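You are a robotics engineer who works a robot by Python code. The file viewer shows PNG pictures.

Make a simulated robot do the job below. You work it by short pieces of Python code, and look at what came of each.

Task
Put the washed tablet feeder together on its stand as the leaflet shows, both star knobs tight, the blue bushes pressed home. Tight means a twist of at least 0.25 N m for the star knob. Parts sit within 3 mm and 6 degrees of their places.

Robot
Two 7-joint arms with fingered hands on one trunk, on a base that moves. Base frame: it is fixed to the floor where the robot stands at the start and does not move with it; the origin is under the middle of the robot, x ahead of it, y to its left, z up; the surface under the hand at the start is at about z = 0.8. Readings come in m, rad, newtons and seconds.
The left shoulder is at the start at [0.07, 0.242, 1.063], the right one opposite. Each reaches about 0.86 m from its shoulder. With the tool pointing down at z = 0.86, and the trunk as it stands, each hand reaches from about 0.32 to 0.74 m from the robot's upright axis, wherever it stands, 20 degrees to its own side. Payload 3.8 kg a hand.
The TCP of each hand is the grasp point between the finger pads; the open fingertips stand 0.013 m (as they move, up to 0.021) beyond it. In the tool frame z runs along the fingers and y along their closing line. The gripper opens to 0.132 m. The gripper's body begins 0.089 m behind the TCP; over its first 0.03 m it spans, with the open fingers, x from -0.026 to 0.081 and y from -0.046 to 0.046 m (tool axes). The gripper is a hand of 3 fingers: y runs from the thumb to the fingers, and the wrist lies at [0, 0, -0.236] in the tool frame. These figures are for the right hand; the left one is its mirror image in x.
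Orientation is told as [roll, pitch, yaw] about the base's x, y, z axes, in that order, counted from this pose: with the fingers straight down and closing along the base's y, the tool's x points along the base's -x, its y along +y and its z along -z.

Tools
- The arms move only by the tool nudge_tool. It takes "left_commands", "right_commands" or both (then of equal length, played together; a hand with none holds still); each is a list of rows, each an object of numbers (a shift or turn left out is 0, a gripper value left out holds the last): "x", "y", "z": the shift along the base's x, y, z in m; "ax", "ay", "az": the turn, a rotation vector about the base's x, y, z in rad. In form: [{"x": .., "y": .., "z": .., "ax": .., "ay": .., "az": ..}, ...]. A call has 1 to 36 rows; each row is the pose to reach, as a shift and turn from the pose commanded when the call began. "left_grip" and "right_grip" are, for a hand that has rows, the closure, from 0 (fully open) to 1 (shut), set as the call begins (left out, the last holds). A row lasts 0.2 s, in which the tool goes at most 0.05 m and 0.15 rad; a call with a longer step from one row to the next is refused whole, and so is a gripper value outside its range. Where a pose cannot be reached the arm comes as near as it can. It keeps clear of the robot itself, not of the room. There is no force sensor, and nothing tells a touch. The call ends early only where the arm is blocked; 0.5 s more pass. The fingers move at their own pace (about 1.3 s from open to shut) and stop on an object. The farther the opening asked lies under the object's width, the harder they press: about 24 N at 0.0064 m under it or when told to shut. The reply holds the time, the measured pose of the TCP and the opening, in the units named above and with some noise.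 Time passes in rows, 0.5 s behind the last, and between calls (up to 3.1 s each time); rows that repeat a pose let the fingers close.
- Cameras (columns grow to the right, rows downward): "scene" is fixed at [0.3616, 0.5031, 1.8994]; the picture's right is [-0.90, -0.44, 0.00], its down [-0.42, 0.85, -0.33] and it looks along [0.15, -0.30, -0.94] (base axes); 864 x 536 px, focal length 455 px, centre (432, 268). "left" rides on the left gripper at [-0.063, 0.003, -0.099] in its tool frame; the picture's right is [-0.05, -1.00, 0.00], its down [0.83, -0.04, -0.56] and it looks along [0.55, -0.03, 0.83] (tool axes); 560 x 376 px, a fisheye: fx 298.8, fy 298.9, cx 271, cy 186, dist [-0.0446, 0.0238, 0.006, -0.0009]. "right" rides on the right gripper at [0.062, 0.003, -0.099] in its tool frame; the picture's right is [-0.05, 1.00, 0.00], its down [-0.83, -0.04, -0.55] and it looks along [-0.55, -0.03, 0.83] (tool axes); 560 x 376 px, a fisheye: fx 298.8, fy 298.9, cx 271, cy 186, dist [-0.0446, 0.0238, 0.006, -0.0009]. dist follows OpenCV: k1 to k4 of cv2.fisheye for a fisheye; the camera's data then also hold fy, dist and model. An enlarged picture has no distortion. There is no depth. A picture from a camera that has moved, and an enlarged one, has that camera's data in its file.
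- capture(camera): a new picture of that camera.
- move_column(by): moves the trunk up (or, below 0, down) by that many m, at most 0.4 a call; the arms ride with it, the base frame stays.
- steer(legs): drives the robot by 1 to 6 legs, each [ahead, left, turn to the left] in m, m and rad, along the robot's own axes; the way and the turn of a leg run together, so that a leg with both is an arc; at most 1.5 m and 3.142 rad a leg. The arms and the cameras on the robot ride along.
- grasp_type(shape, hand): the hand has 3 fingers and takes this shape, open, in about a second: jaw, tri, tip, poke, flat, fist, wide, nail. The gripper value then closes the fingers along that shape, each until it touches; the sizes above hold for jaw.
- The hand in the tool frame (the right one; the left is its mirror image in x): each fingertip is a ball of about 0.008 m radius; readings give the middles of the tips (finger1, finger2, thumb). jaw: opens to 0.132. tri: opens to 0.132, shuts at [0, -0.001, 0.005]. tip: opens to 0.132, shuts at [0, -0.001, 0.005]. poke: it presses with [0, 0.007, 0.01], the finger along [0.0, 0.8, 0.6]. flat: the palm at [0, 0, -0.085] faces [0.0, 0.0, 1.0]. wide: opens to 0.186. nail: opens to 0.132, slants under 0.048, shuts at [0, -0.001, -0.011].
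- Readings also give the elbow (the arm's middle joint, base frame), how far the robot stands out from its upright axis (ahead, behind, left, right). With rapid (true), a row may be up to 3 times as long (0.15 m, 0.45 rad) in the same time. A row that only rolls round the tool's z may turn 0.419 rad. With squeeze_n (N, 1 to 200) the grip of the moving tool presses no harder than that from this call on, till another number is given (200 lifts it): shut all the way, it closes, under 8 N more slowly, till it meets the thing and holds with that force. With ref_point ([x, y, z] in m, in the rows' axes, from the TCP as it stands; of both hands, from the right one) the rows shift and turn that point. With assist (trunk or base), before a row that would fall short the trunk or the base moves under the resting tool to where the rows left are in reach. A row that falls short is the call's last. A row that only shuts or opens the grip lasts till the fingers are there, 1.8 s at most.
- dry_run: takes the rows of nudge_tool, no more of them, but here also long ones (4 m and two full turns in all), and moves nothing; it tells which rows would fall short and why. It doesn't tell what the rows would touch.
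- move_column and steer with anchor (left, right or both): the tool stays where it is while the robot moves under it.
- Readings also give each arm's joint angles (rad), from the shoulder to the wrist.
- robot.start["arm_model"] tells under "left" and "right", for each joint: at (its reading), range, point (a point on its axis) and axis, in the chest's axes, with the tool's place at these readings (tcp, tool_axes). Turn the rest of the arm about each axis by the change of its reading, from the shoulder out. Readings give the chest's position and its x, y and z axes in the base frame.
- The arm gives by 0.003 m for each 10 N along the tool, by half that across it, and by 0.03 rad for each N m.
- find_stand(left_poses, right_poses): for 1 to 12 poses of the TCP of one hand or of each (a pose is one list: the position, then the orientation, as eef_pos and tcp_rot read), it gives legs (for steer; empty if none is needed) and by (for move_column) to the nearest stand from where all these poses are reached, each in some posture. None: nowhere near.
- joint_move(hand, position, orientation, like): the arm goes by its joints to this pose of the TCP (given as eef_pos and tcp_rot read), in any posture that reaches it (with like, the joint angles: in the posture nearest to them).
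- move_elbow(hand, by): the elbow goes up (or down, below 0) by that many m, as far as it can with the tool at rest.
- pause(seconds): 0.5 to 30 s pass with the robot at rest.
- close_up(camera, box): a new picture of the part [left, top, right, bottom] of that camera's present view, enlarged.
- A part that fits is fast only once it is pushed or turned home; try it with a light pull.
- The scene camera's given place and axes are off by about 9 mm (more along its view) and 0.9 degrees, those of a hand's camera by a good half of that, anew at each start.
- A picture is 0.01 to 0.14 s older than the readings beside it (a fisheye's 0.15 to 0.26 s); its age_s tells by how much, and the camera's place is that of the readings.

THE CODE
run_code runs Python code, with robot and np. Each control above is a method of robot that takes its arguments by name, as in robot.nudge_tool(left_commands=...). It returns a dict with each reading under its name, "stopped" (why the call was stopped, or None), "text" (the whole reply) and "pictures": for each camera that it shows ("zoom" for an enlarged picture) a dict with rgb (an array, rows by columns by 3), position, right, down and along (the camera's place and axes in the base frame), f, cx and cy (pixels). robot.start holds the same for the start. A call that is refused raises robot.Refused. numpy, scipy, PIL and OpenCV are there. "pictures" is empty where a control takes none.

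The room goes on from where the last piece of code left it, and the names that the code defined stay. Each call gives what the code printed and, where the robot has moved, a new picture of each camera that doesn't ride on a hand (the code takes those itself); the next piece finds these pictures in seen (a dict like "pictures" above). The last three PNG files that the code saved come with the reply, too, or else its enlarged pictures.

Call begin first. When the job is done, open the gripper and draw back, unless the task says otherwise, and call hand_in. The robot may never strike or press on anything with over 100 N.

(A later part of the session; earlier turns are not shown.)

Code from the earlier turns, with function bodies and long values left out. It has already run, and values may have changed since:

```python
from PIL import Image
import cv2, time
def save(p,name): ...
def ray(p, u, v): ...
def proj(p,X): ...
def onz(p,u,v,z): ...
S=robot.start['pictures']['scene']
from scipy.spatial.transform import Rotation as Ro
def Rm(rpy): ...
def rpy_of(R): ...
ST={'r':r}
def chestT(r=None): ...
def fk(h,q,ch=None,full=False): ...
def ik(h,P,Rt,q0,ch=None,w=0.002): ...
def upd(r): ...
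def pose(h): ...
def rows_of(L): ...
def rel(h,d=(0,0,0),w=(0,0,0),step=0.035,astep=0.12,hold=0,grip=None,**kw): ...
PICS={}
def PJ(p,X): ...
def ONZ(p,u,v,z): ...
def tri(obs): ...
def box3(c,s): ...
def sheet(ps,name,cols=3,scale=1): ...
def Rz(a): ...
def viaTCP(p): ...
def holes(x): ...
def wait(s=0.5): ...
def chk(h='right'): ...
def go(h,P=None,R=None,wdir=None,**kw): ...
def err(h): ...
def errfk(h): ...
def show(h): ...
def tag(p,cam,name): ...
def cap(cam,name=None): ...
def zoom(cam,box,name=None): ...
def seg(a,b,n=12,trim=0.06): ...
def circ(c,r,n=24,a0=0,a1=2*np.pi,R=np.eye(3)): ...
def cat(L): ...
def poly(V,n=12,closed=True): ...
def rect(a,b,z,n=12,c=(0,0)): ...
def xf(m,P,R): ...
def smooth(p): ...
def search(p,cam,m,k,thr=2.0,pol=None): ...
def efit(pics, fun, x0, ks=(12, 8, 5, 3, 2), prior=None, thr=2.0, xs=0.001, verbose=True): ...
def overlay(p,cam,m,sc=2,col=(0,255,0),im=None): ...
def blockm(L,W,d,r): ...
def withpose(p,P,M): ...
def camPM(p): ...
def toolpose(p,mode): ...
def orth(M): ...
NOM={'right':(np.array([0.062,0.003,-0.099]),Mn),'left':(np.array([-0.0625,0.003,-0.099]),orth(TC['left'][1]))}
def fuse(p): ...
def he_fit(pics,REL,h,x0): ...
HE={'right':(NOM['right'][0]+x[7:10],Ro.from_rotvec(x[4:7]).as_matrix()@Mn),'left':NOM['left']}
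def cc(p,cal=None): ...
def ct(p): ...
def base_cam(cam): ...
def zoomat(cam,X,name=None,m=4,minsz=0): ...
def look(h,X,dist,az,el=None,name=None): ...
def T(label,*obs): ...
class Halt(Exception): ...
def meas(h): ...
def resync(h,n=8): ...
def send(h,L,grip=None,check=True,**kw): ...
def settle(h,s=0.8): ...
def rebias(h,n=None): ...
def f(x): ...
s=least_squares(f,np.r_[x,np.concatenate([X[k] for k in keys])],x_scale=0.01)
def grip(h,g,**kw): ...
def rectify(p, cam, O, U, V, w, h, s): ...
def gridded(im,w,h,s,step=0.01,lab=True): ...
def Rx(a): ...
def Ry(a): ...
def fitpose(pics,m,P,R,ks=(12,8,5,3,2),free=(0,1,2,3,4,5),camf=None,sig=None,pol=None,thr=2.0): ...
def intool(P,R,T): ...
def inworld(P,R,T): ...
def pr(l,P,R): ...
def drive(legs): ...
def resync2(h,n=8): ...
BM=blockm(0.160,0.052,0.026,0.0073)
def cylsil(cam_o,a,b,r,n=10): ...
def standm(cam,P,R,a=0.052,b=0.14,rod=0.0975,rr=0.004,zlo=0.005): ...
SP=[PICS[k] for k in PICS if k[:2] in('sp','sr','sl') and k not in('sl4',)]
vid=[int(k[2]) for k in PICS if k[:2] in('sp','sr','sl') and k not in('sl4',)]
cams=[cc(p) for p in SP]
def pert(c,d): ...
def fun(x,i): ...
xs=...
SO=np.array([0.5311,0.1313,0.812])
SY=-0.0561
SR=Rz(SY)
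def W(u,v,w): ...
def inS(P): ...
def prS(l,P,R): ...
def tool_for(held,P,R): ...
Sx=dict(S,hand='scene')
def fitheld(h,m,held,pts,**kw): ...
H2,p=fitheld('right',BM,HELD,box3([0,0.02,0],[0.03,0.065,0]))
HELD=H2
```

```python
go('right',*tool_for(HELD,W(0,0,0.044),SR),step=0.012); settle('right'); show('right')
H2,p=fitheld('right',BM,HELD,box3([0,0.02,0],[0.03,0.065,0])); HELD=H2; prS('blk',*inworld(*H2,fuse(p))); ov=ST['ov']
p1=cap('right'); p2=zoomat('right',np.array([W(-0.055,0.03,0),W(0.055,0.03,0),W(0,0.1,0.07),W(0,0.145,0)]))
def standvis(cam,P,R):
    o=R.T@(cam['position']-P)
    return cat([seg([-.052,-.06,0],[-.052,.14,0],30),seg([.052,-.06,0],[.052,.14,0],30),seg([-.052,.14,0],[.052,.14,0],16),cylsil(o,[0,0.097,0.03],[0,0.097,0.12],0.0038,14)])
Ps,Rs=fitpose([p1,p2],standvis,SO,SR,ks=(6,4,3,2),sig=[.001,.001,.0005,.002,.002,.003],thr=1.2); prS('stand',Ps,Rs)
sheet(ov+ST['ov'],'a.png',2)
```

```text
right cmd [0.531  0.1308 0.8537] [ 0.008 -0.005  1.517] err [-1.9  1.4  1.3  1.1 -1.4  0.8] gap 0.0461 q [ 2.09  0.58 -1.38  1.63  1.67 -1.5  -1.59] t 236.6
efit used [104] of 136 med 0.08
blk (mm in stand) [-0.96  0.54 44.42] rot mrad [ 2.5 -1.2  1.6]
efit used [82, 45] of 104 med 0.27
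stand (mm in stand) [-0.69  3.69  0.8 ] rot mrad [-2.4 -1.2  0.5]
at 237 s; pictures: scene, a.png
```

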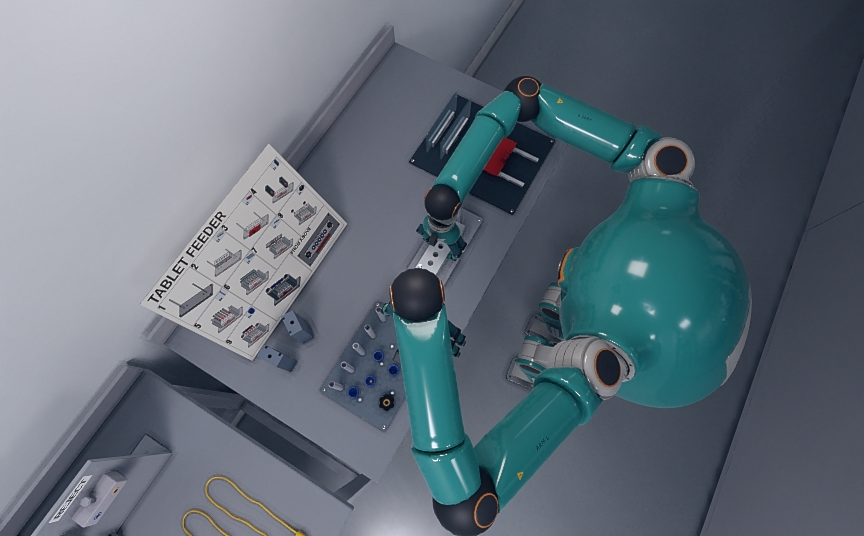

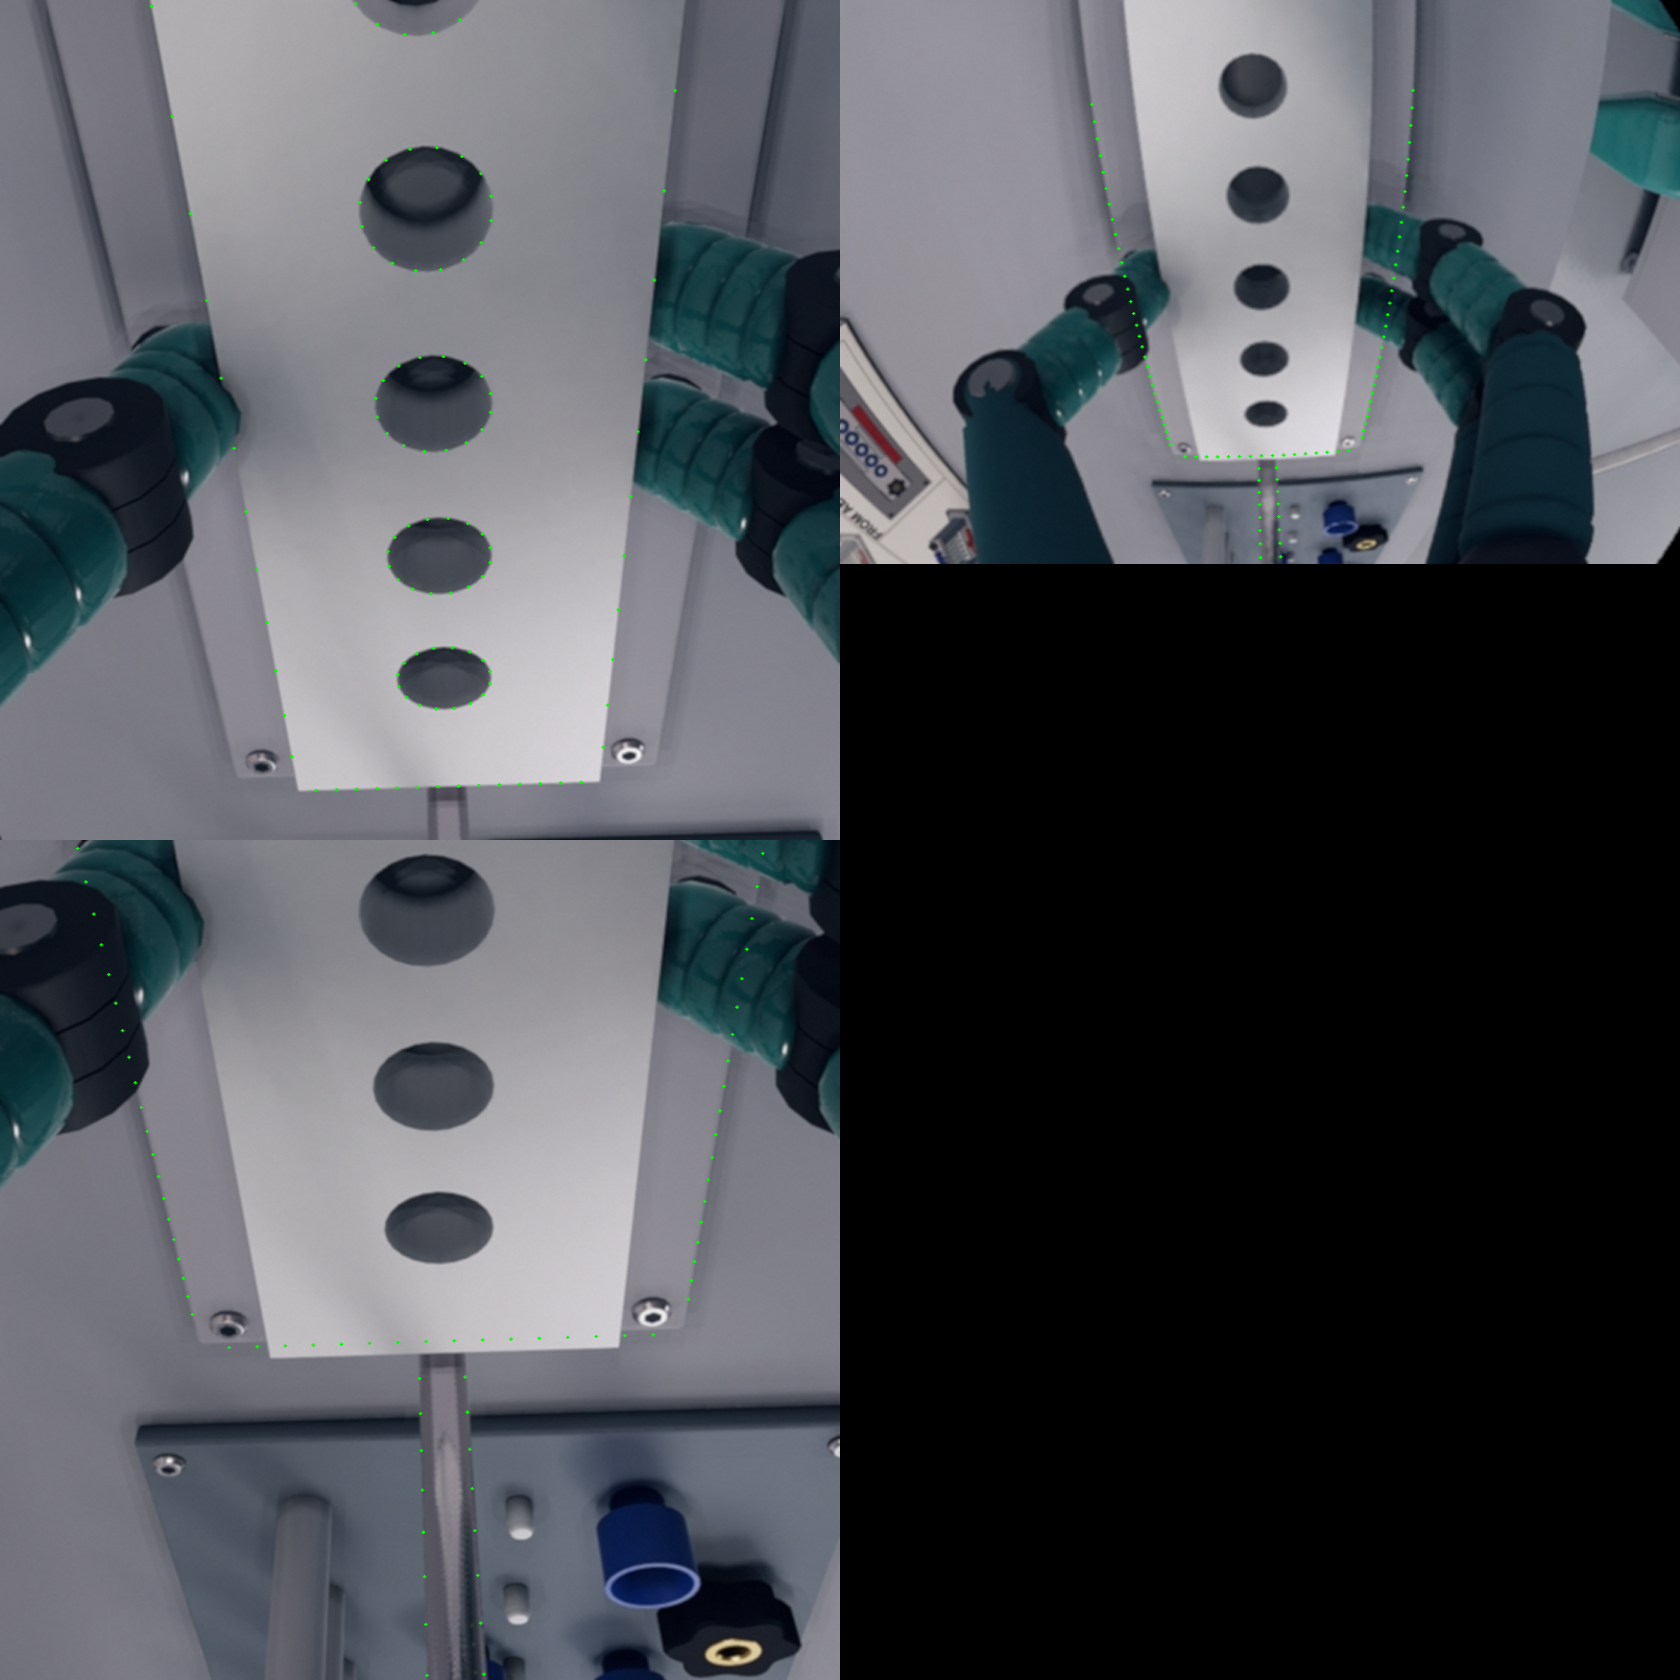

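```python
print([inS(s.x[10+3*j:13+3*j])*1000 for j in range(7)])
print(inS(ONZ(p2,228/1.5,490/1.5,0.8144))*1000,inS(ONZ(p2,652/1.5,478/1.5,0.8144))*1000, errfk('right'))
print(inS(ONZ(p2,198/1.5,503/1.5,0.812))*1000,inS(ONZ(p2,685/1.5,488/1.5,0.812))*1000)
im=cv2.resize(p2['rgb'][290:350,110:480],None,fx=4,fy=4,interpolation=cv2.INTER_CUBIC); Image.fromarray(im).save('a.png')
```

```text
[array([  0.0455, -70.5499,   7.4443]), array([-0.3514, 71.1252, 10.3575]), array([ -0.0487, -96.7877, 139.3181]), array([ -44.2477, -132.1324,    2.2529]), array([  43.9688, -132.0408,    2.155 ]), array([-44.3194, 132.668 ,   2.2   ]), array([ 43.4997, 132.6572,   2.7581])]
[ 43.737 134.994   2.4  ] [-45.2615 135.1224   2.4   ] [-0.7125  1.0337  1.0147  3.2033 -2.4295  2.871 ]
[ 51.6186 142.7915   0.    ] [-53.3961 142.4586   0.    ]
at 237 s; pictures: a.png
```

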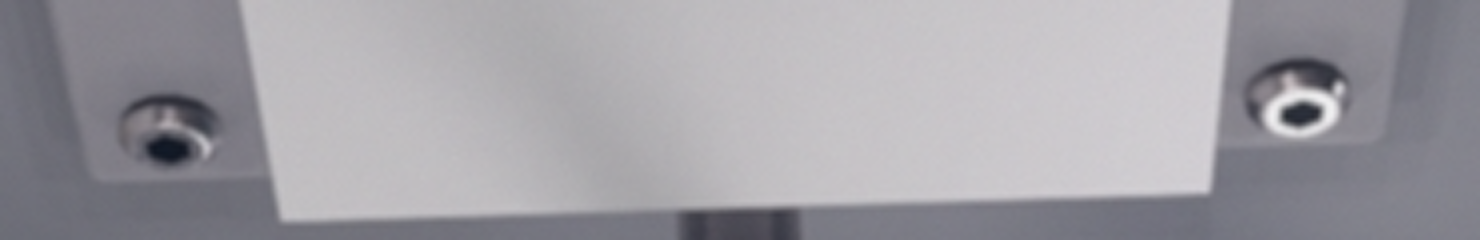

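```python
rel('right',[0.0002,0,0])
for d in (0.006,0.004,0.002,0.002):
    rel('right',[0,0,-d],step=0.002); wait(0.6)
    H2,p=fitheld('right',BM,HELD,box3([0,0.02,0],[0.03,0.065,0])); prS('blk',*inworld(*H2,fuse(p))); print('   shift in hand',(H2[0]-HELD[0])*1000,Ro.from_matrix(H2[1]@HELD[1].T).as_rotvec()*1000,err('right').round(1),errfk('right').round(1))
    if np.linalg.norm(H2[0]-HELD[0])>0.0005: break
sheet(ST['ov'],'a.png',1)
```

```text
efit used [105] of 136 med 0.07
blk (mm in stand) [-0.01  0.23 38.45] rot mrad [-7.2 -0.7  0.4]
   shift in hand [-0.0619  0.0033 -0.0157] [-0.0985  8.9366  0.66  ] [ 0.2  0.7  1.4  1.1 -1.4  0.8] [-0.6  0.5  1.   1.4 -0.9  1.4]
efit used [105] of 136 med 0.07
blk (mm in stand) [-0.26  0.18 34.16] rot mrad [-1.3  0.7  0.2]
   shift in hand [-0.0215  0.0006 -0.0012] [-0.5236  3.8032  1.3056] [-1.7 -0.2 -0.2  1.1 -1.4  0.8] [-0.5  0.8  0.9  2.9 -0.7  1.7]
efit used [105] of 136 med 0.08
blk (mm in stand) [-0.24 -0.37 31.91] rot mrad [-3.5 -0.7 -0.2]
   shift in hand [-0.0256  0.0071 -0.0009] [-0.1679  5.1803  1.6046] [-1.4 -0.1 -0.   1.1 -1.4  0.8] [-0.   0.   1.1  1.2 -1.8  1.1]
efit used [106] of 136 med 0.07
blk (mm in stand) [-0.5  -0.2  31.16] rot mrad [-3.5 -2.1  0.5]
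   shift in hand [-0.0259  0.0091 -0.3169] [0.476  5.716  1.4844] [-1.4 -0.1  1.6  0.9 -3.4 -0.2] [-1.3  1.   2.1  2.6 -1.5  3.6]
at 242 s; pictures: scene, a.png
```

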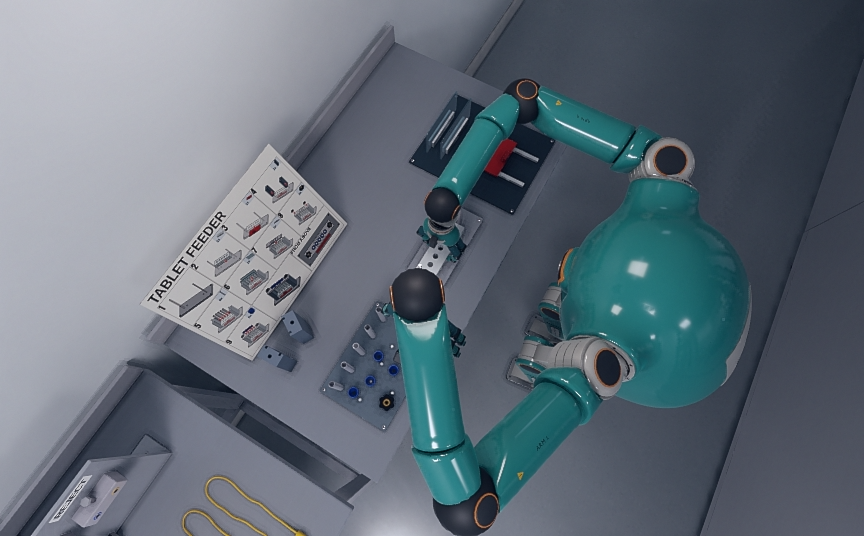

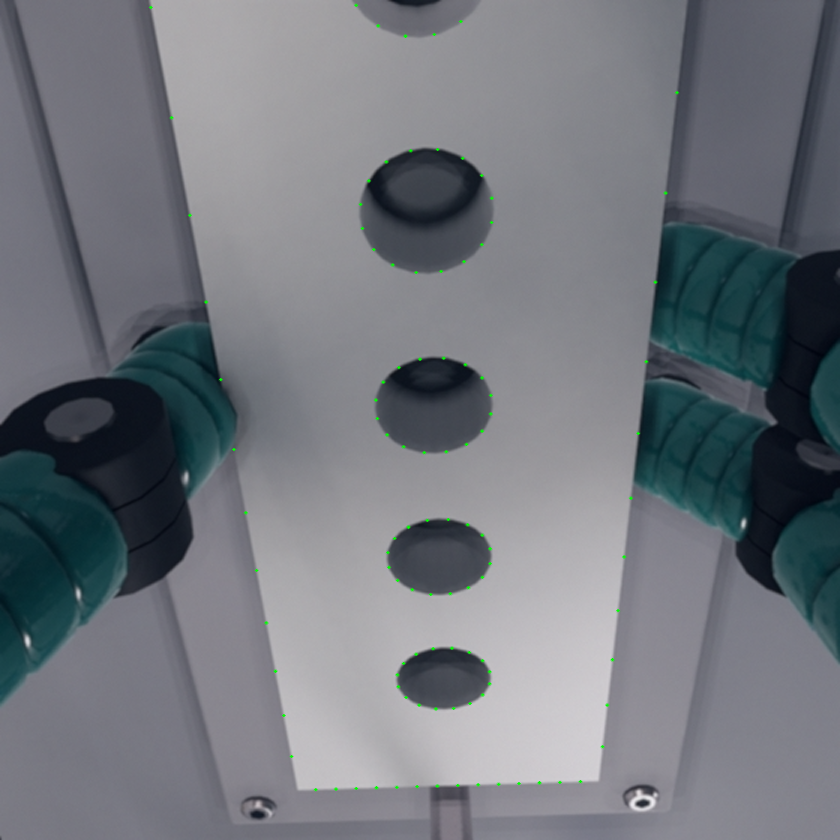

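```python
print(grip('right',0.5)); wait(0.5)
go('right',W(0,0,0.07),step=0.01); go('right',W(0,0,0.2),grip=0.0); settle('right')
p=zoomat('right',box3(W(0,0.02,0.03),[0.055,0.11,0]),'bs0'); P,R=fitpose([p],BM,W(0,0,0.031),SR,sig=[.01,.01,.01,.005,.005,.05]); prS('blk',P,R); ov=ST['ov']
go('right',W(-0.04,0,0.19),[0,0,SY]); 
print(robot.dry_run(right_commands=[dict(x=-0.03,z=-0.1,ay=-0.4)])['text'])
```

```text
(0.0648, array([[ 0.0118,  0.0392,  0.0049],
       [-0.0122,  0.0395,  0.0048],
       [ 0.0001, -0.0425,  0.0036]]))
efit used [136] of 136 med 0.21
blk (mm in stand) [ 0.19  0.2  32.03] rot mrad [-1.  -0.3  0.1]
every row is in reach
right fingertips at the last pose, as now bent (base frame): [[0.456, 0.208, 0.894], [0.478, 0.207, 0.904], [0.459, 0.059, 0.897]]
at 250 s; pictures: scene, 411_zoom.png
```

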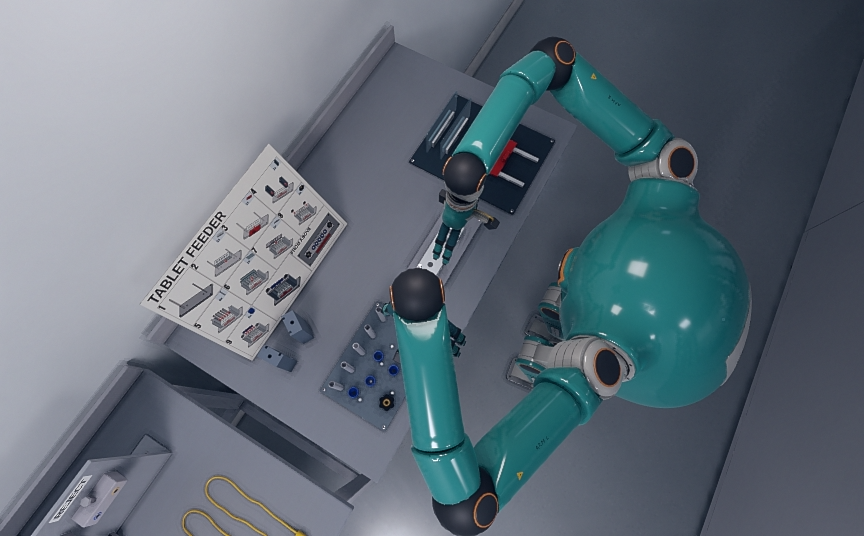

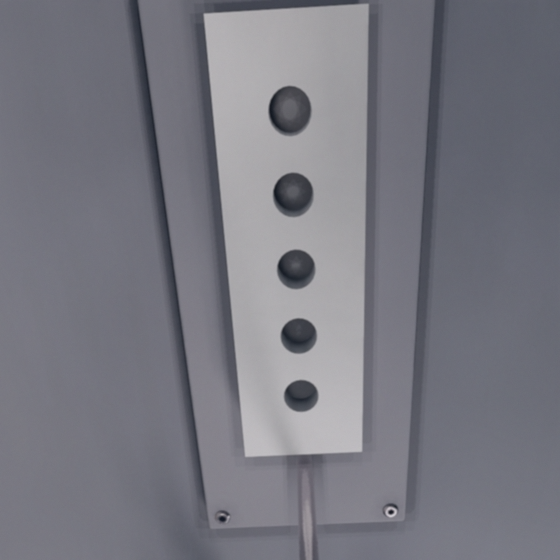

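```python
go('right',W(-0.075,0,0.08),SR@Rm([0,-0.4,0])); settle('right'); show('right')
a=zoomat('right',box3(W(-0.026,0,0.016),[0.01,0.085,0.016]),'sf0'); b=zoomat('right',box3(W(-0.026,-0.06,0.016),[0.01,0.025,0.016]),'sf1')
c=zoomat('right',box3(W(-0.026,0.06,0.016),[0.01,0.025,0.016]),'sf2')
P,R=fitpose([a],BM,W(0,0,0.031),SR,sig=[.01,.01,.01,.005,.005,.05]); prS('blk',P,R)
w=(-0.09,0.09);h=(-0.004,0.04);s_=0.0001
ims=[gridded(rectify(q,cc(q),P+R@[-0.026,0,0],-R[:,1],-R[:,2],w,h,s_),w,h,s_,0.005) for q in (a,b,c)]
sheet(ims,'a.png',1); sheet([a,b,c],'b.png')
```

```text
right cmd [0.4562 0.1355 0.892 ] [ 0.    -0.4   -0.056] err [-0.9 -0.3 -0.1 -0.  -0.  -1.9] gap 0.1319 q [ 2.47  0.54 -1.61  2.1   1.51 -1.37  0.58] t 252.5
efit used [136] of 136 med 0.3
blk (mm in stand) [ 0.52 -0.02 32.26] rot mrad [-3.5  0.9 -0.3]
at 252 s; pictures: scene, a.png, b.png
```

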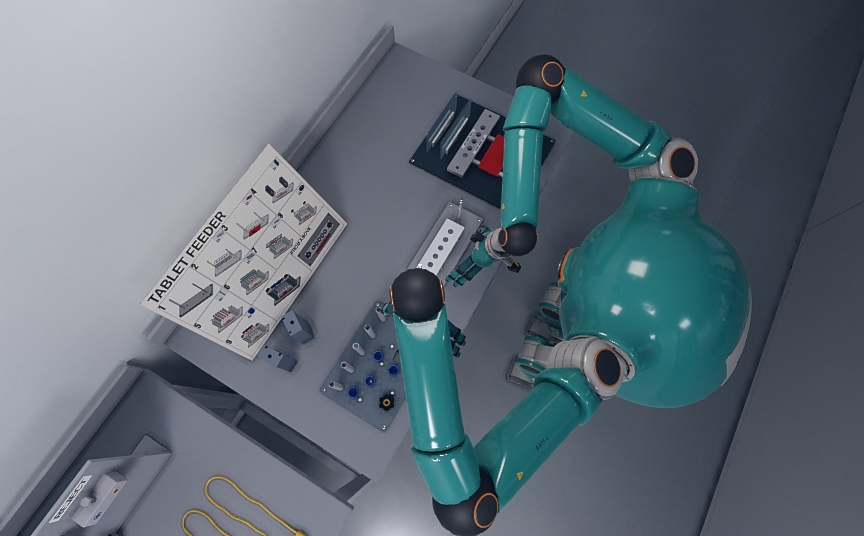

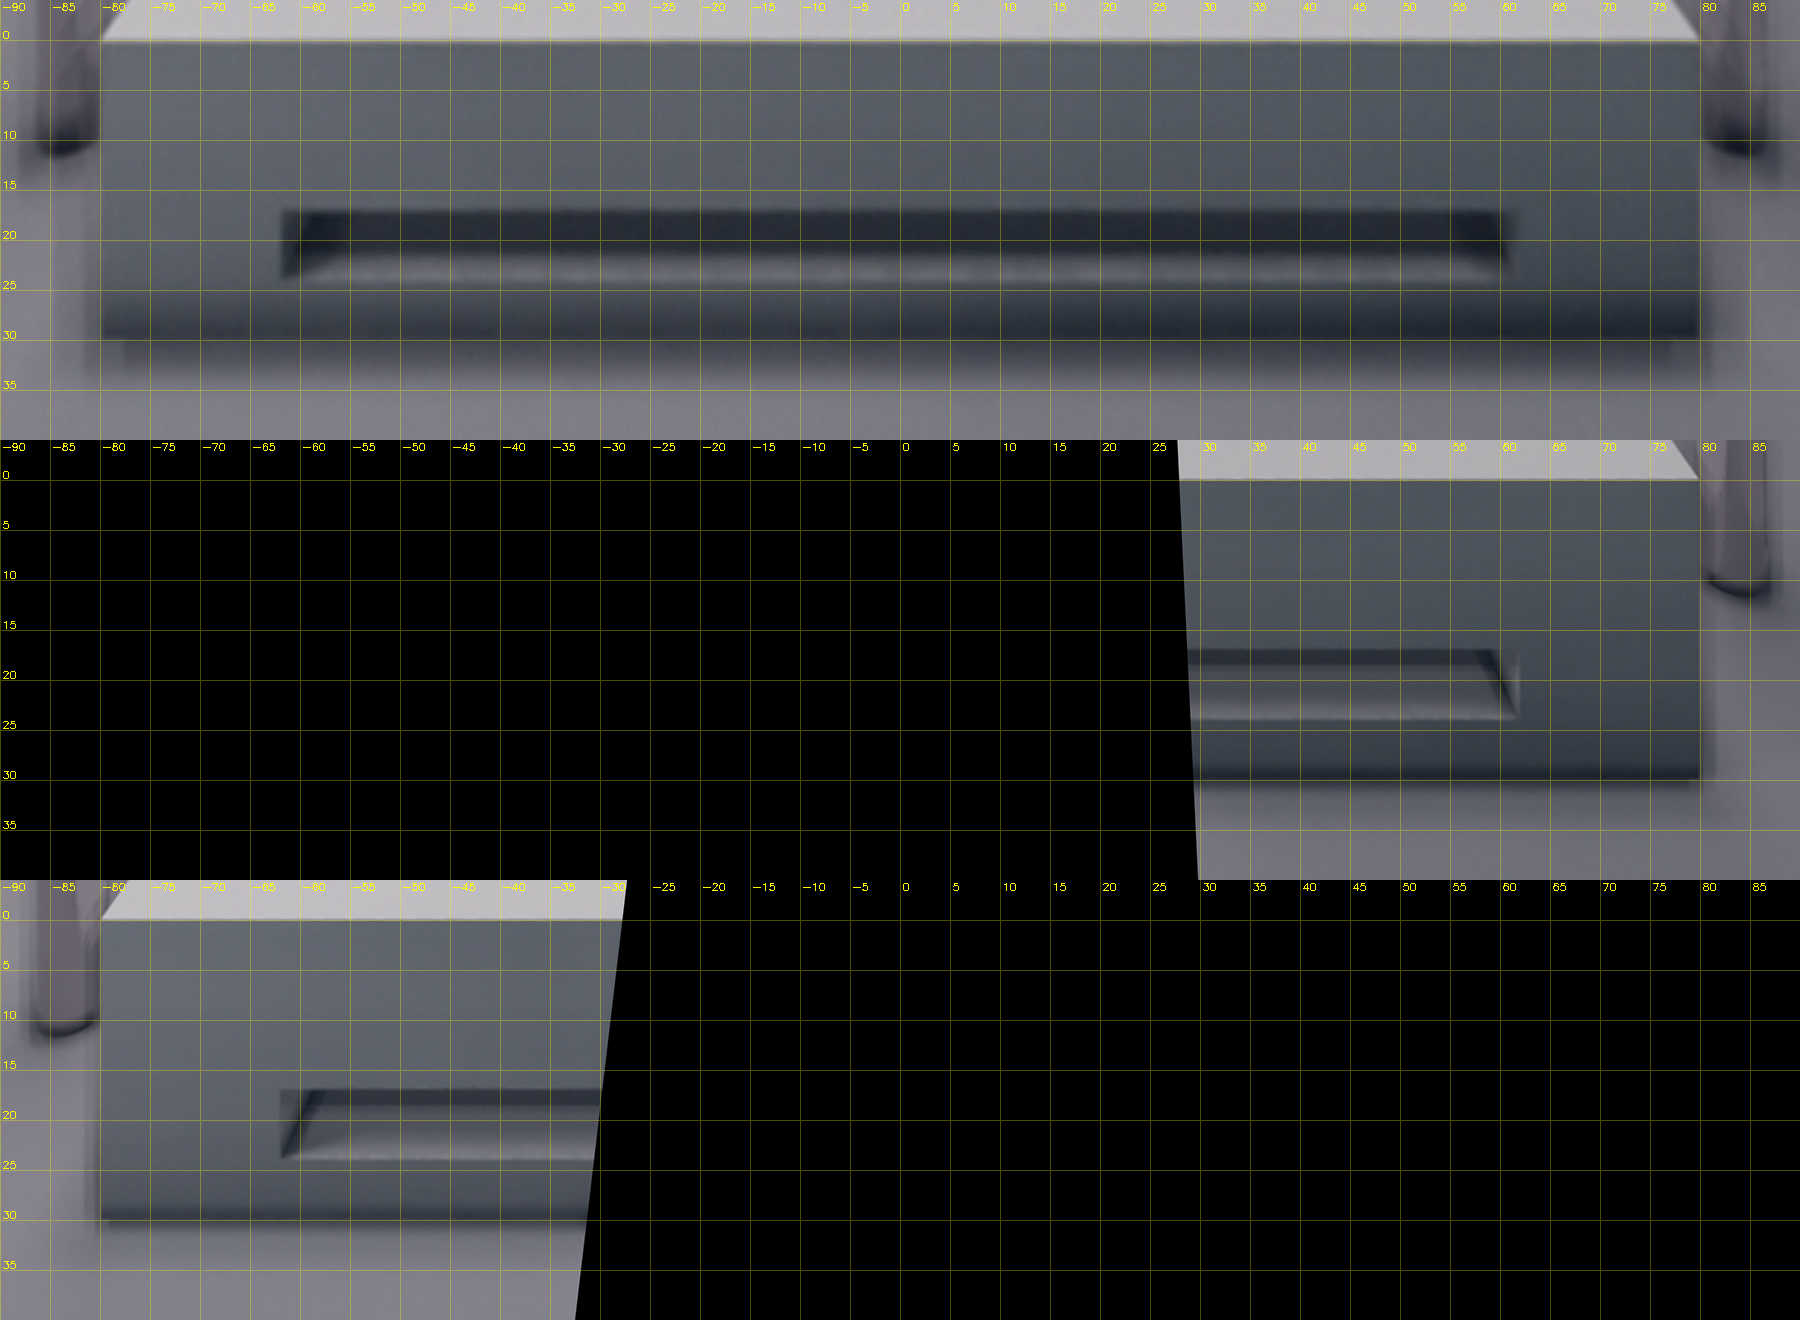

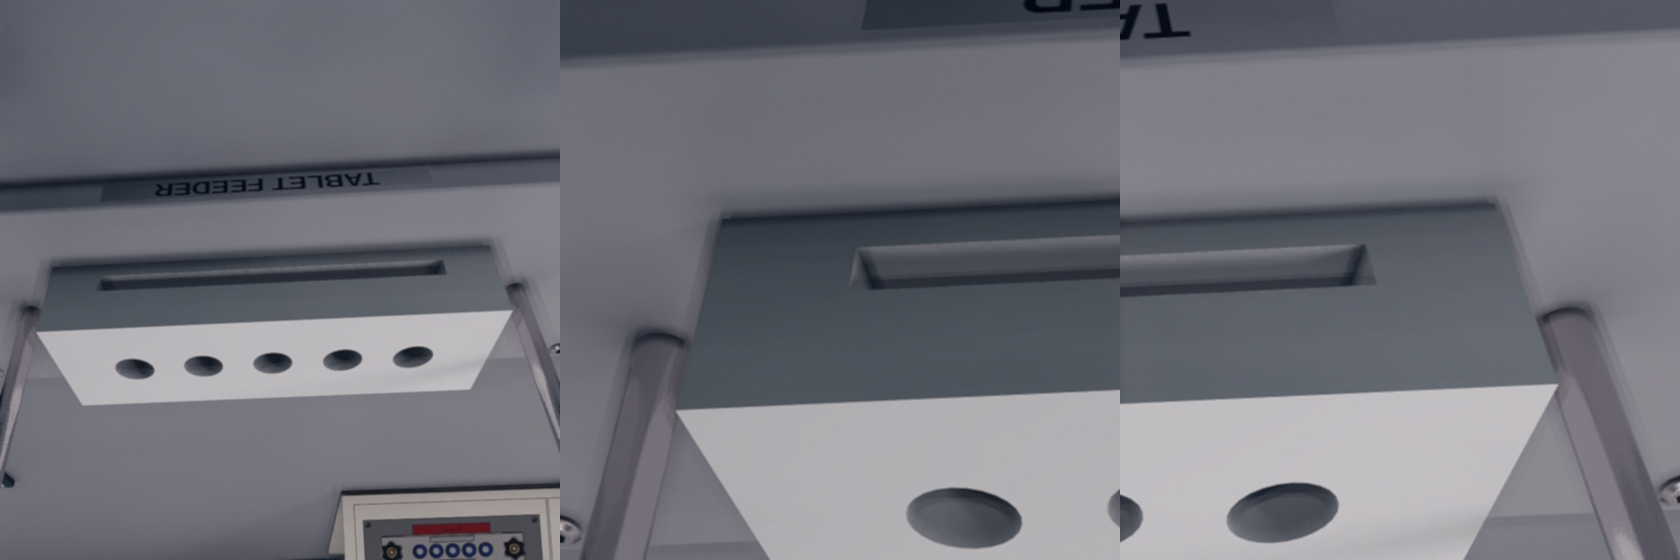

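```python
SO=np.array([0.5312,0.1314,0.8138])
go('right',W(-0.06,0,0.2),[0,0,SY]); go('right',[0.5,-0.2,1.0],[0,0,SY]); settle('right')
go('left',[0.48,0.3,1.04],[0,0,1.57])
views=[(W(0,0.08,0.18),[0,0,1.57]),(W(0,0.03,0.2),[0,0,1.2]),(W(-0.03,0,0.18),[0,0,2.9]),(W(-0.04,0,0.16),Ry(-0.25)@Rm([0,0,2.7])),(W(0.0,0.1,0.18),Rx(-0.4)@Rm([0,0,1.7])),(W(0,0,0.17),[0,0,0.3]),(W(0.0,0,0.12),Ry(-0.35)@Rm([0,0,-0.05])),(W(0,-0.03,0.2),[0,0,-1.5]),(W(0,0.0,0.2),Rx(-0.4)@Rm([0,0,-1.5])),(W(-0.02,0,0.2),[0,0,-0.7])]
picsl=[]
for i,(P,o) in enumerate(views):
    try:
        if i==6: go('left',W(0,0,0.2),o,grip=0.6)
        if i==7: go('left',W(0,0,0.2))
        go('left',P,o); settle('left'); show('left')
        picsl.append(zoomat('left',box3(W(0,0,0.03),[0.03,0.085,0]),'lb%d'%i))
    except Halt as e: print(i,str(e)[:200])
sheet([overlay(p,cc(p),xf(BM,W(0,0,0.03),SR),1) for p in picsl],'a.png',4,0.8)
```

```text
left cmd [0.5357 0.2113 0.9938] [0.   0.   1.57] err [-1.5 -0.2  0.6 -2.  -0.   2. ] gap 0.1319 q [ 2.36  1.17 -1.46  1.87 -1.15  1.6   1.2 ] t 260.3
left cmd [0.5329 0.1614 1.0138] [0.  0.  1.2] err [-0.1 -1.3  0.1  0.7  1.9  3. ] gap 0.1319 q [ 2.4   1.02 -1.41  1.78 -1.13  1.64  0.92] t 262.3
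left cmd [0.5012 0.1331 0.9938] [0.  0.  2.9] err [-0.7  1.  -0.5  3.4  1.2  1. ] gap 0.1319 q [ 2.57  0.98 -1.65  1.88 -1.03  1.43  2.68] t 266.4
left cmd [0.4913 0.1336 0.9738] [-0.109  0.226  2.688] err [-0.8 -0.3 -0.6 -2.1  1.7 -3.3] gap 0.1319 q [ 2.64  1.01 -1.69  2.14 -1.28  1.3   2.73] t 268.3
left cmd [0.5368 0.2312 0.9938] [0.054 0.396 1.711] err [-1.3  0.6 -0.9  0.3  1.5  1.5] gap 0.1319 q [ 2.28  1.46 -1.49  1.94 -0.97  1.28  1.07] t 271.6
left cmd [0.5312 0.1314 0.9838] [-0.   0.   0.3] err [ 0.3  0.7  0.1 -0.7 -1.3 -1. ] gap 0.1319 q [ 2.37  0.95 -1.43  1.78 -1.17  1.58  0.07] t 275.4
left cmd [0.5312 0.1314 0.9338] [ 0.018 -0.35  -0.053] err [-1.6 -1.1  1.1 -7.7  1.9  4.4] gap 0.0525 q [ 2.32  0.97 -1.5   2.14 -1.6   1.42  0.07] t 278.7
left cmd [0.5295 0.1014 1.0138] [ 0.   0.  -1.5] err [-1.1 -0.2 -0.3  0.9  1.1  1. ] gap 0.0524 q [ 2.32  0.84 -1.28  1.68 -1.2   1.71 -1.67] t 283.5
left cmd [0.5312 0.1314 1.0138] [-0.03  -0.399 -1.494] err [ 0.2  0.3  0.1 -0.1  0.1  4.9] gap 0.0524 q [ 2.09  1.15 -1.09  1.88 -1.14  1.42 -1.8 ] t 285.6
left cmd [0.5112 0.1325 1.0138] [ 0.   0.  -0.7] err [-0.2  2.1  0.6  1.5 -1.3 -2. ] gap 0.0524 q [ 2.37  0.96 -1.34  1.81 -1.14  1.66 -0.87] t 288.4
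at 288 s; pictures: scene, a.png
```

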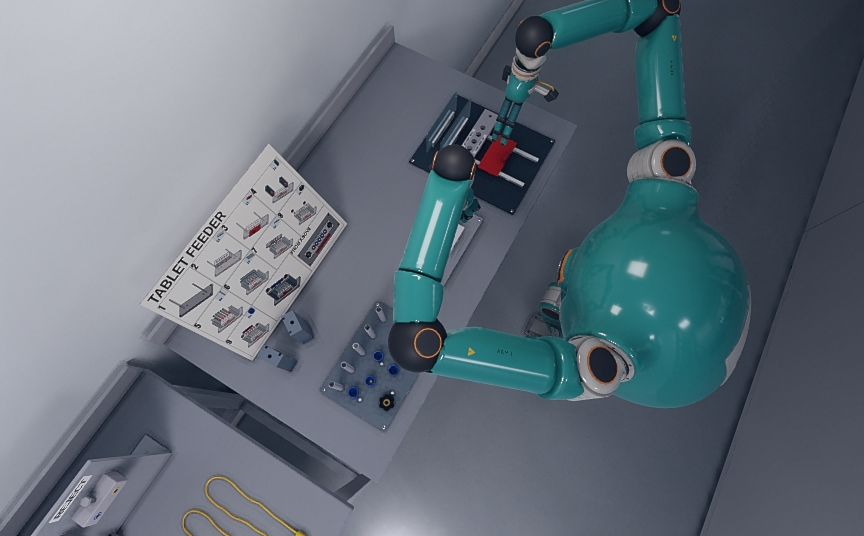

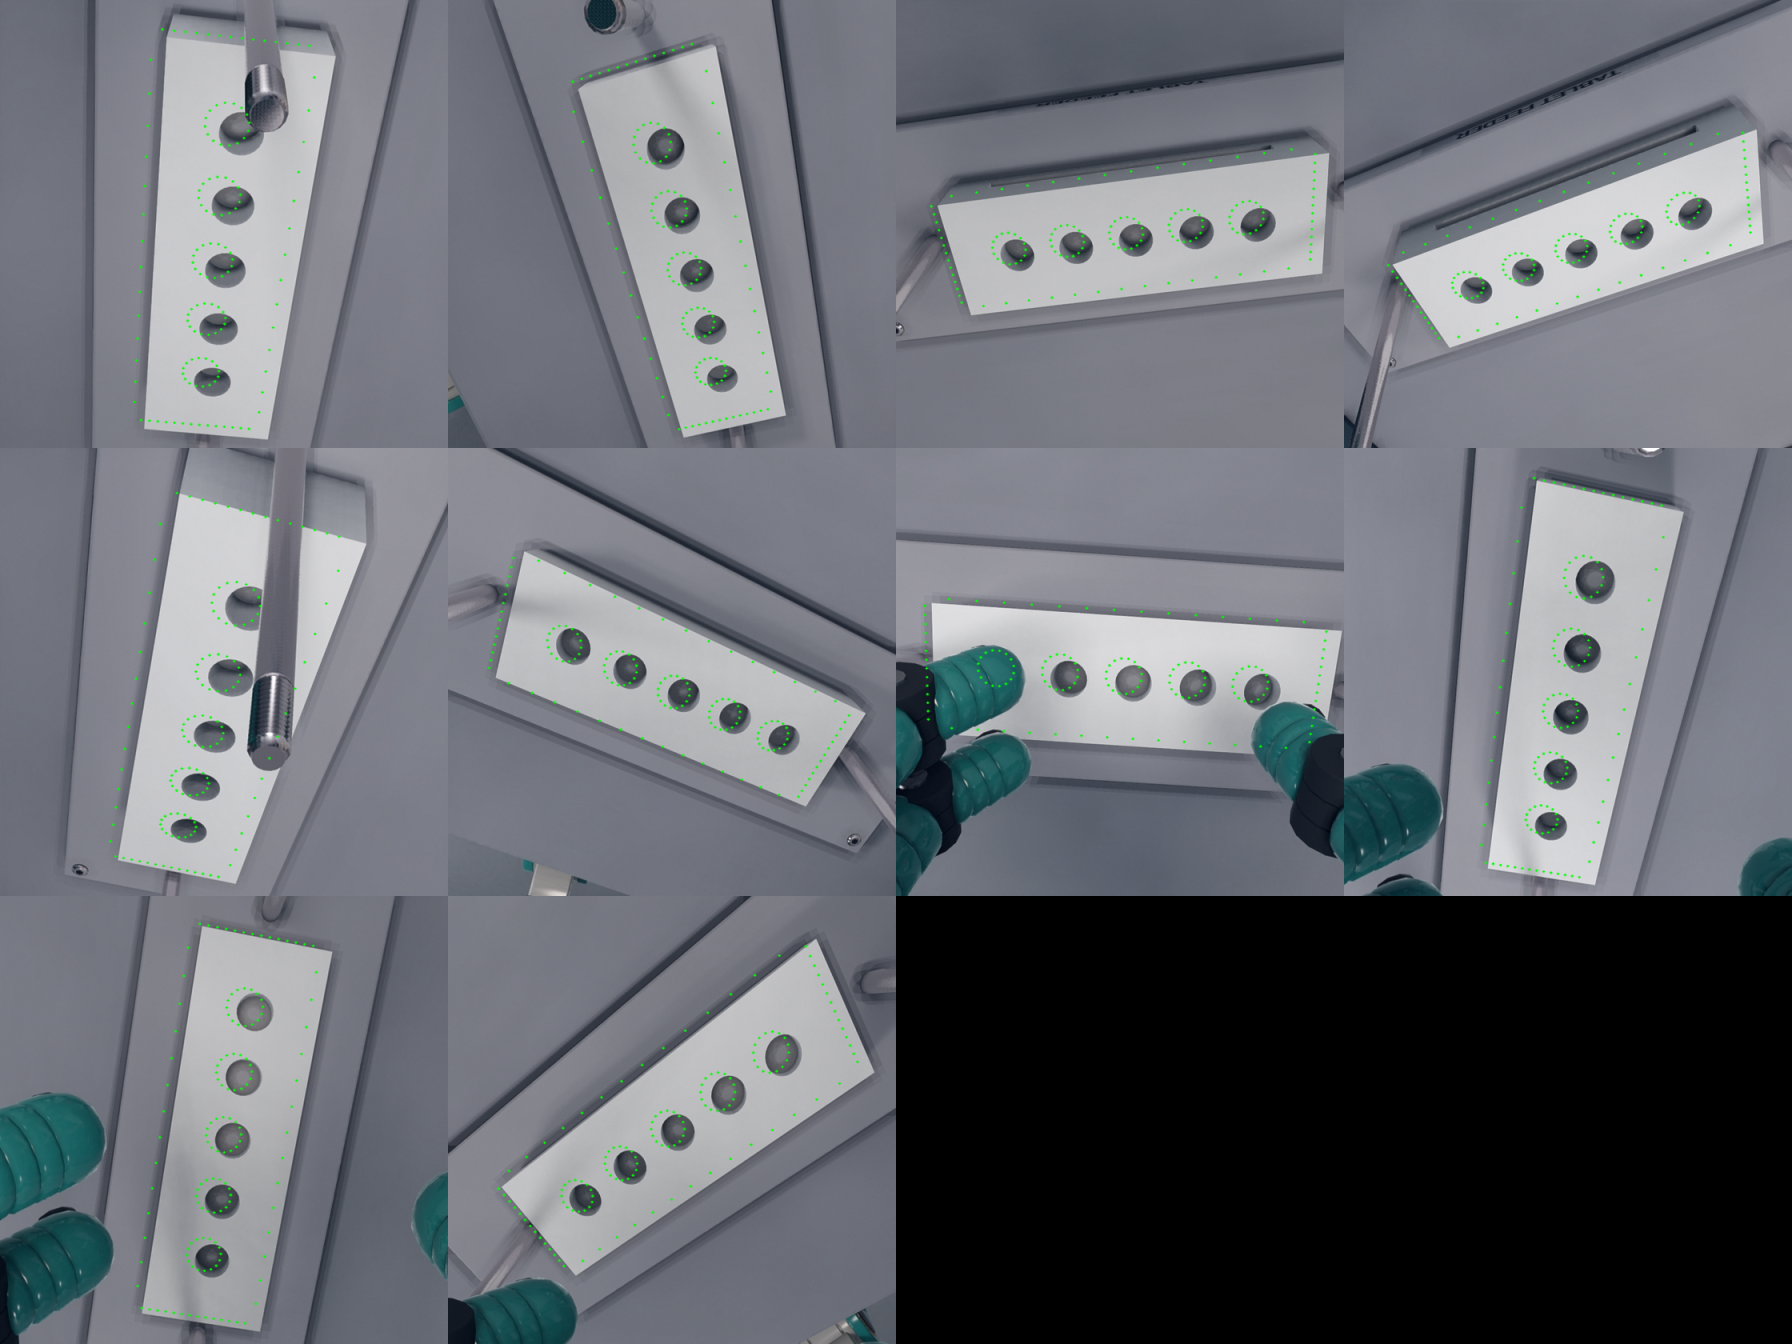

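```python
t0,M0=NOM['left']
def fun(x,i):
    P,R=fuse(picsl[i]); return withpose(picsl[i],P+R@(t0+x[3:6]),R@Ro.from_rotvec(x[:3]).as_matrix()@M0),xf(BM,W(0,0,0.03),SR)
xl=efit(picsl,fun,np.r_[0,0,0,0,0.003,0],ks=(22,16,10,6,4),prior=lambda x:x/0.01); print(xl)
HE['left']=(t0+xl[3:6],Ro.from_rotvec(xl[:3]).as_matrix()@M0)
RELl=[];ovs=[]
for p in picsl:
    P,R=fitpose([p],BM,W(0,0,0.03),SR,ks=(6,4,3,2)); Pc,Mc=camPM(cc(p)); RELl.append((Mc.T@(P-Pc),Mc.T@R)); ovs+=ST['ov']
x=he_fit(picsl,RELl,'left',np.r_[W(0,0,0.03),SY]); print(inS(x[:3]),x[3])
sheet(ovs,'a.png',4,0.5)
```

```text
efit used [132, 136, 136, 136, 129, 136, 124, 136, 136, 136] of 136 med 0.83
[-0.005   0.     -0.0016 -0.0006  0.0033  0.0048]
efit used [134] of 136 med 0.04
efit used [136] of 136 med 0.07
efit used [136] of 136 med 0.04
efit used [136] of 136 med 0.06
efit used [128] of 136 med 0.04
efit used [136] of 136 med 0.05
efit used [121] of 136 med 0.09
efit used [136] of 136 med 0.04
efit used [136] of 136 med 0.06
efit used [136] of 136 med 0.08
[ 0.5315  0.1312  0.8433 -0.0552 -0.0089  0.0022 -0.0008 -0.0013  0.0023  0.0052] 0.21416638292410597
[[ 0.08  0.29  0.04  0.08 -0.75  0.26  0.04 -0.18  0.22 -0.09]
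 [-0.3  -0.49 -0.07  0.35  0.37  0.11  0.01  0.32 -0.4   0.11]
 [ 0.32  0.06  0.06 -0.19 -0.15 -0.28  0.24  0.14 -0.55  0.34]
 [ 0.03  0.02 -0.09 -0.08 -0.01 -0.01 -0.13  0.   -0.09 -0.1 ]
 [ 0.05 -0.04 -0.01 -0.02  0.17  0.03 -0.13 -0.03  0.18  0.22]
 [ 0.08 -0.13  0.01 -0.09 -0.07  0.15 -0.02  0.19 -0.16  0.03]]
[ 0.0003 -0.0001  0.0295] -0.05521269958286009
at 288 s; pictures: a.png
```

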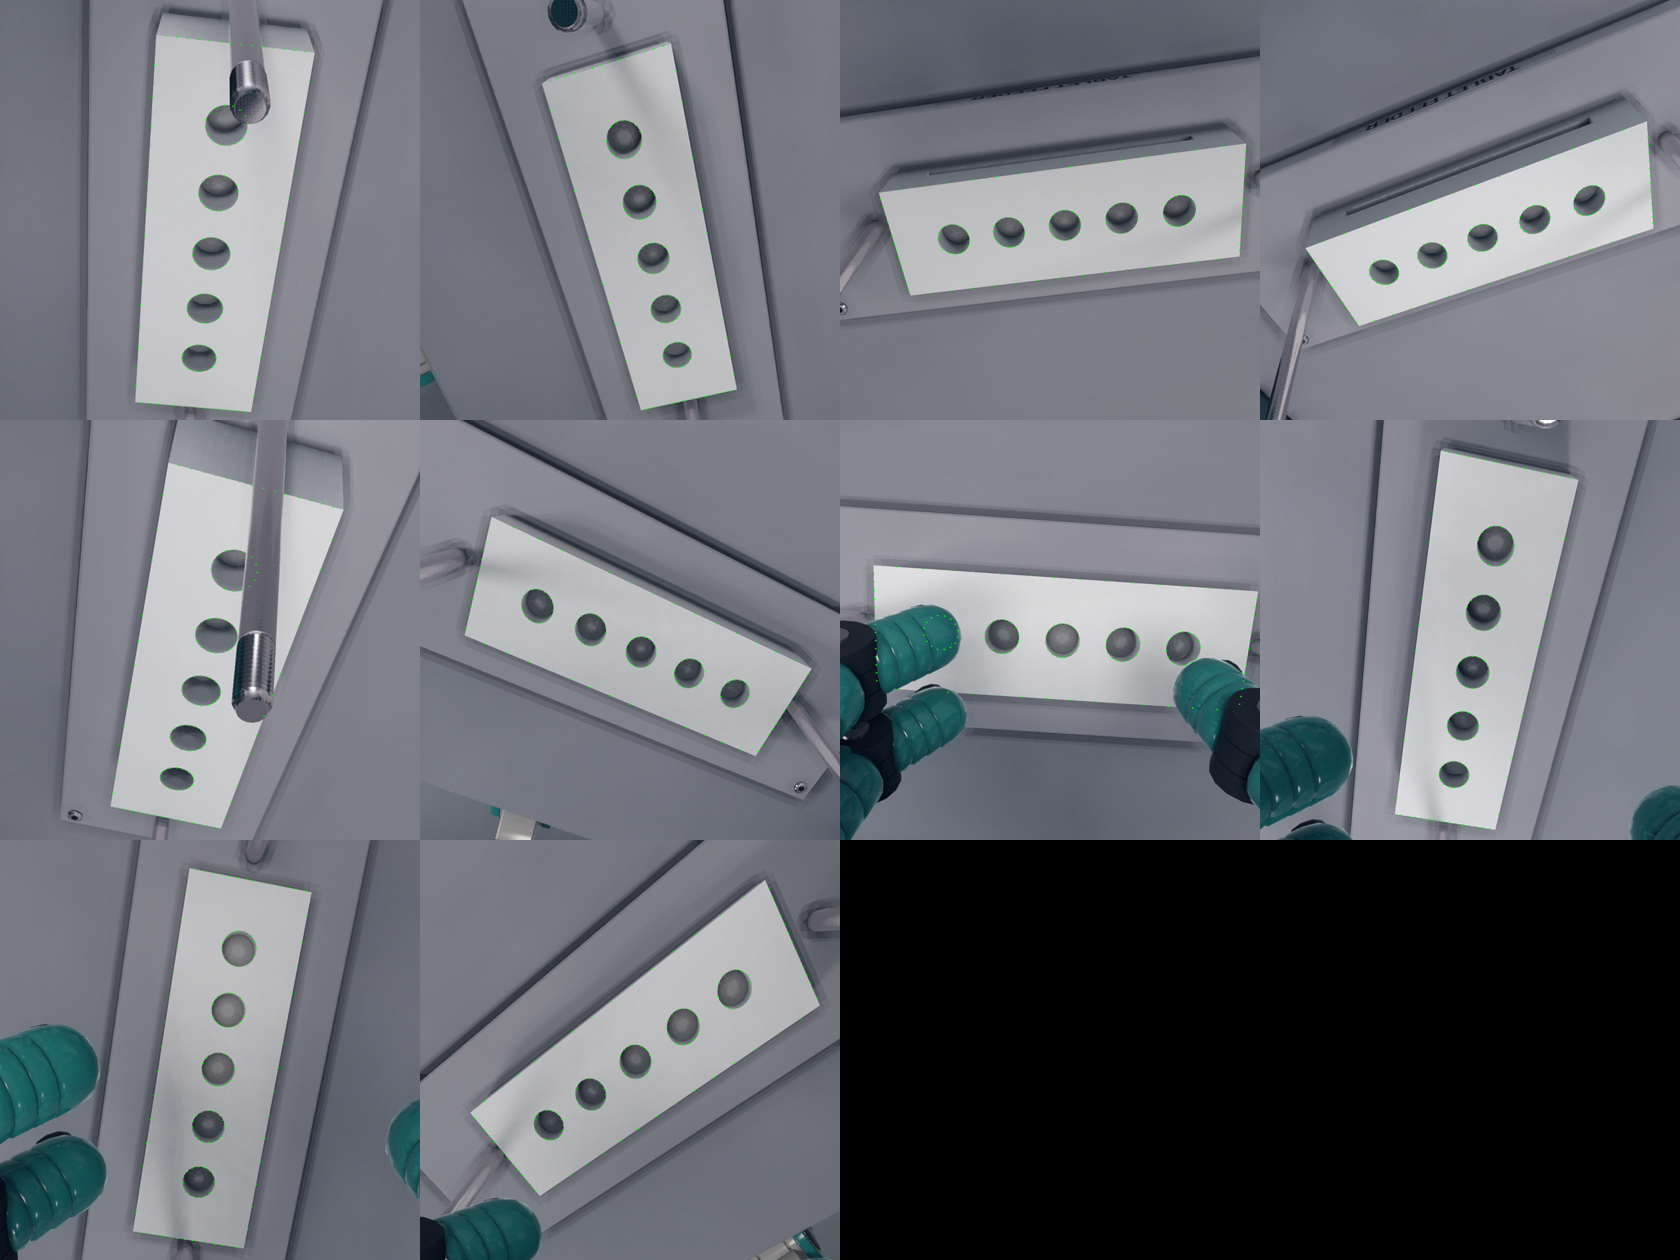

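```python
HE['left']=(t0+x[7:10],Ro.from_rotvec(x[4:7]).as_matrix()@M0)
SO=np.array([0.5314,0.1313,0.8136]); SY=-0.0557; SR=Rz(SY)
rebias('left')
go('left',[0.5,0.3,1.03],[0,0,1.0],grip=0); go('left',[0.5,0.42,1.0],[0,0,3.0]); settle('left'); show('left')
a=cap('left','lt0'); b=zoomat('left',box3([0.54,0.43,0.83],[0.09,0.13,0.0]),'lt0z'); 
G0=np.array([0.486,-0.1964,0.820])
go('right',[0.46,-0.196,0.89],SR@Rm([0,-0.15,0])); settle('right'); show('right')
c=zoomat('right',box3(G0+[0.02,0,0.005],[0.035,0.065,0.015]),'g3'); d=zoomat('right',box3(G0+[0.005,0,0.007],[0.01,0.02,0.015]),'g4')
sheet([a,b,c,d],'a.png',2,1.5)
```

```text
rebias 10 [-0.68  0.15  0.03] [-0.47  0.51  0.06]
left cmd [0.5  0.42 1.  ] [0. 0. 3.] err [ 0.1 -0.4 -0.9 -2.6  3.4  4. ] gap 0.1303 q [ 2.53  1.74 -1.74  1.97 -1.17  1.67  2.16] t 296.4
right cmd [ 0.46  -0.196  0.89 ] [ 0.    -0.15  -0.056] err [ 1.3 -2.6  1.   2.1  1.9 -1. ] gap 0.1319 q [ 2.06  1.75 -1.46  2.43  1.66 -1.36 -0.38] t 298.4
at 298 s; pictures: scene, a.png
```

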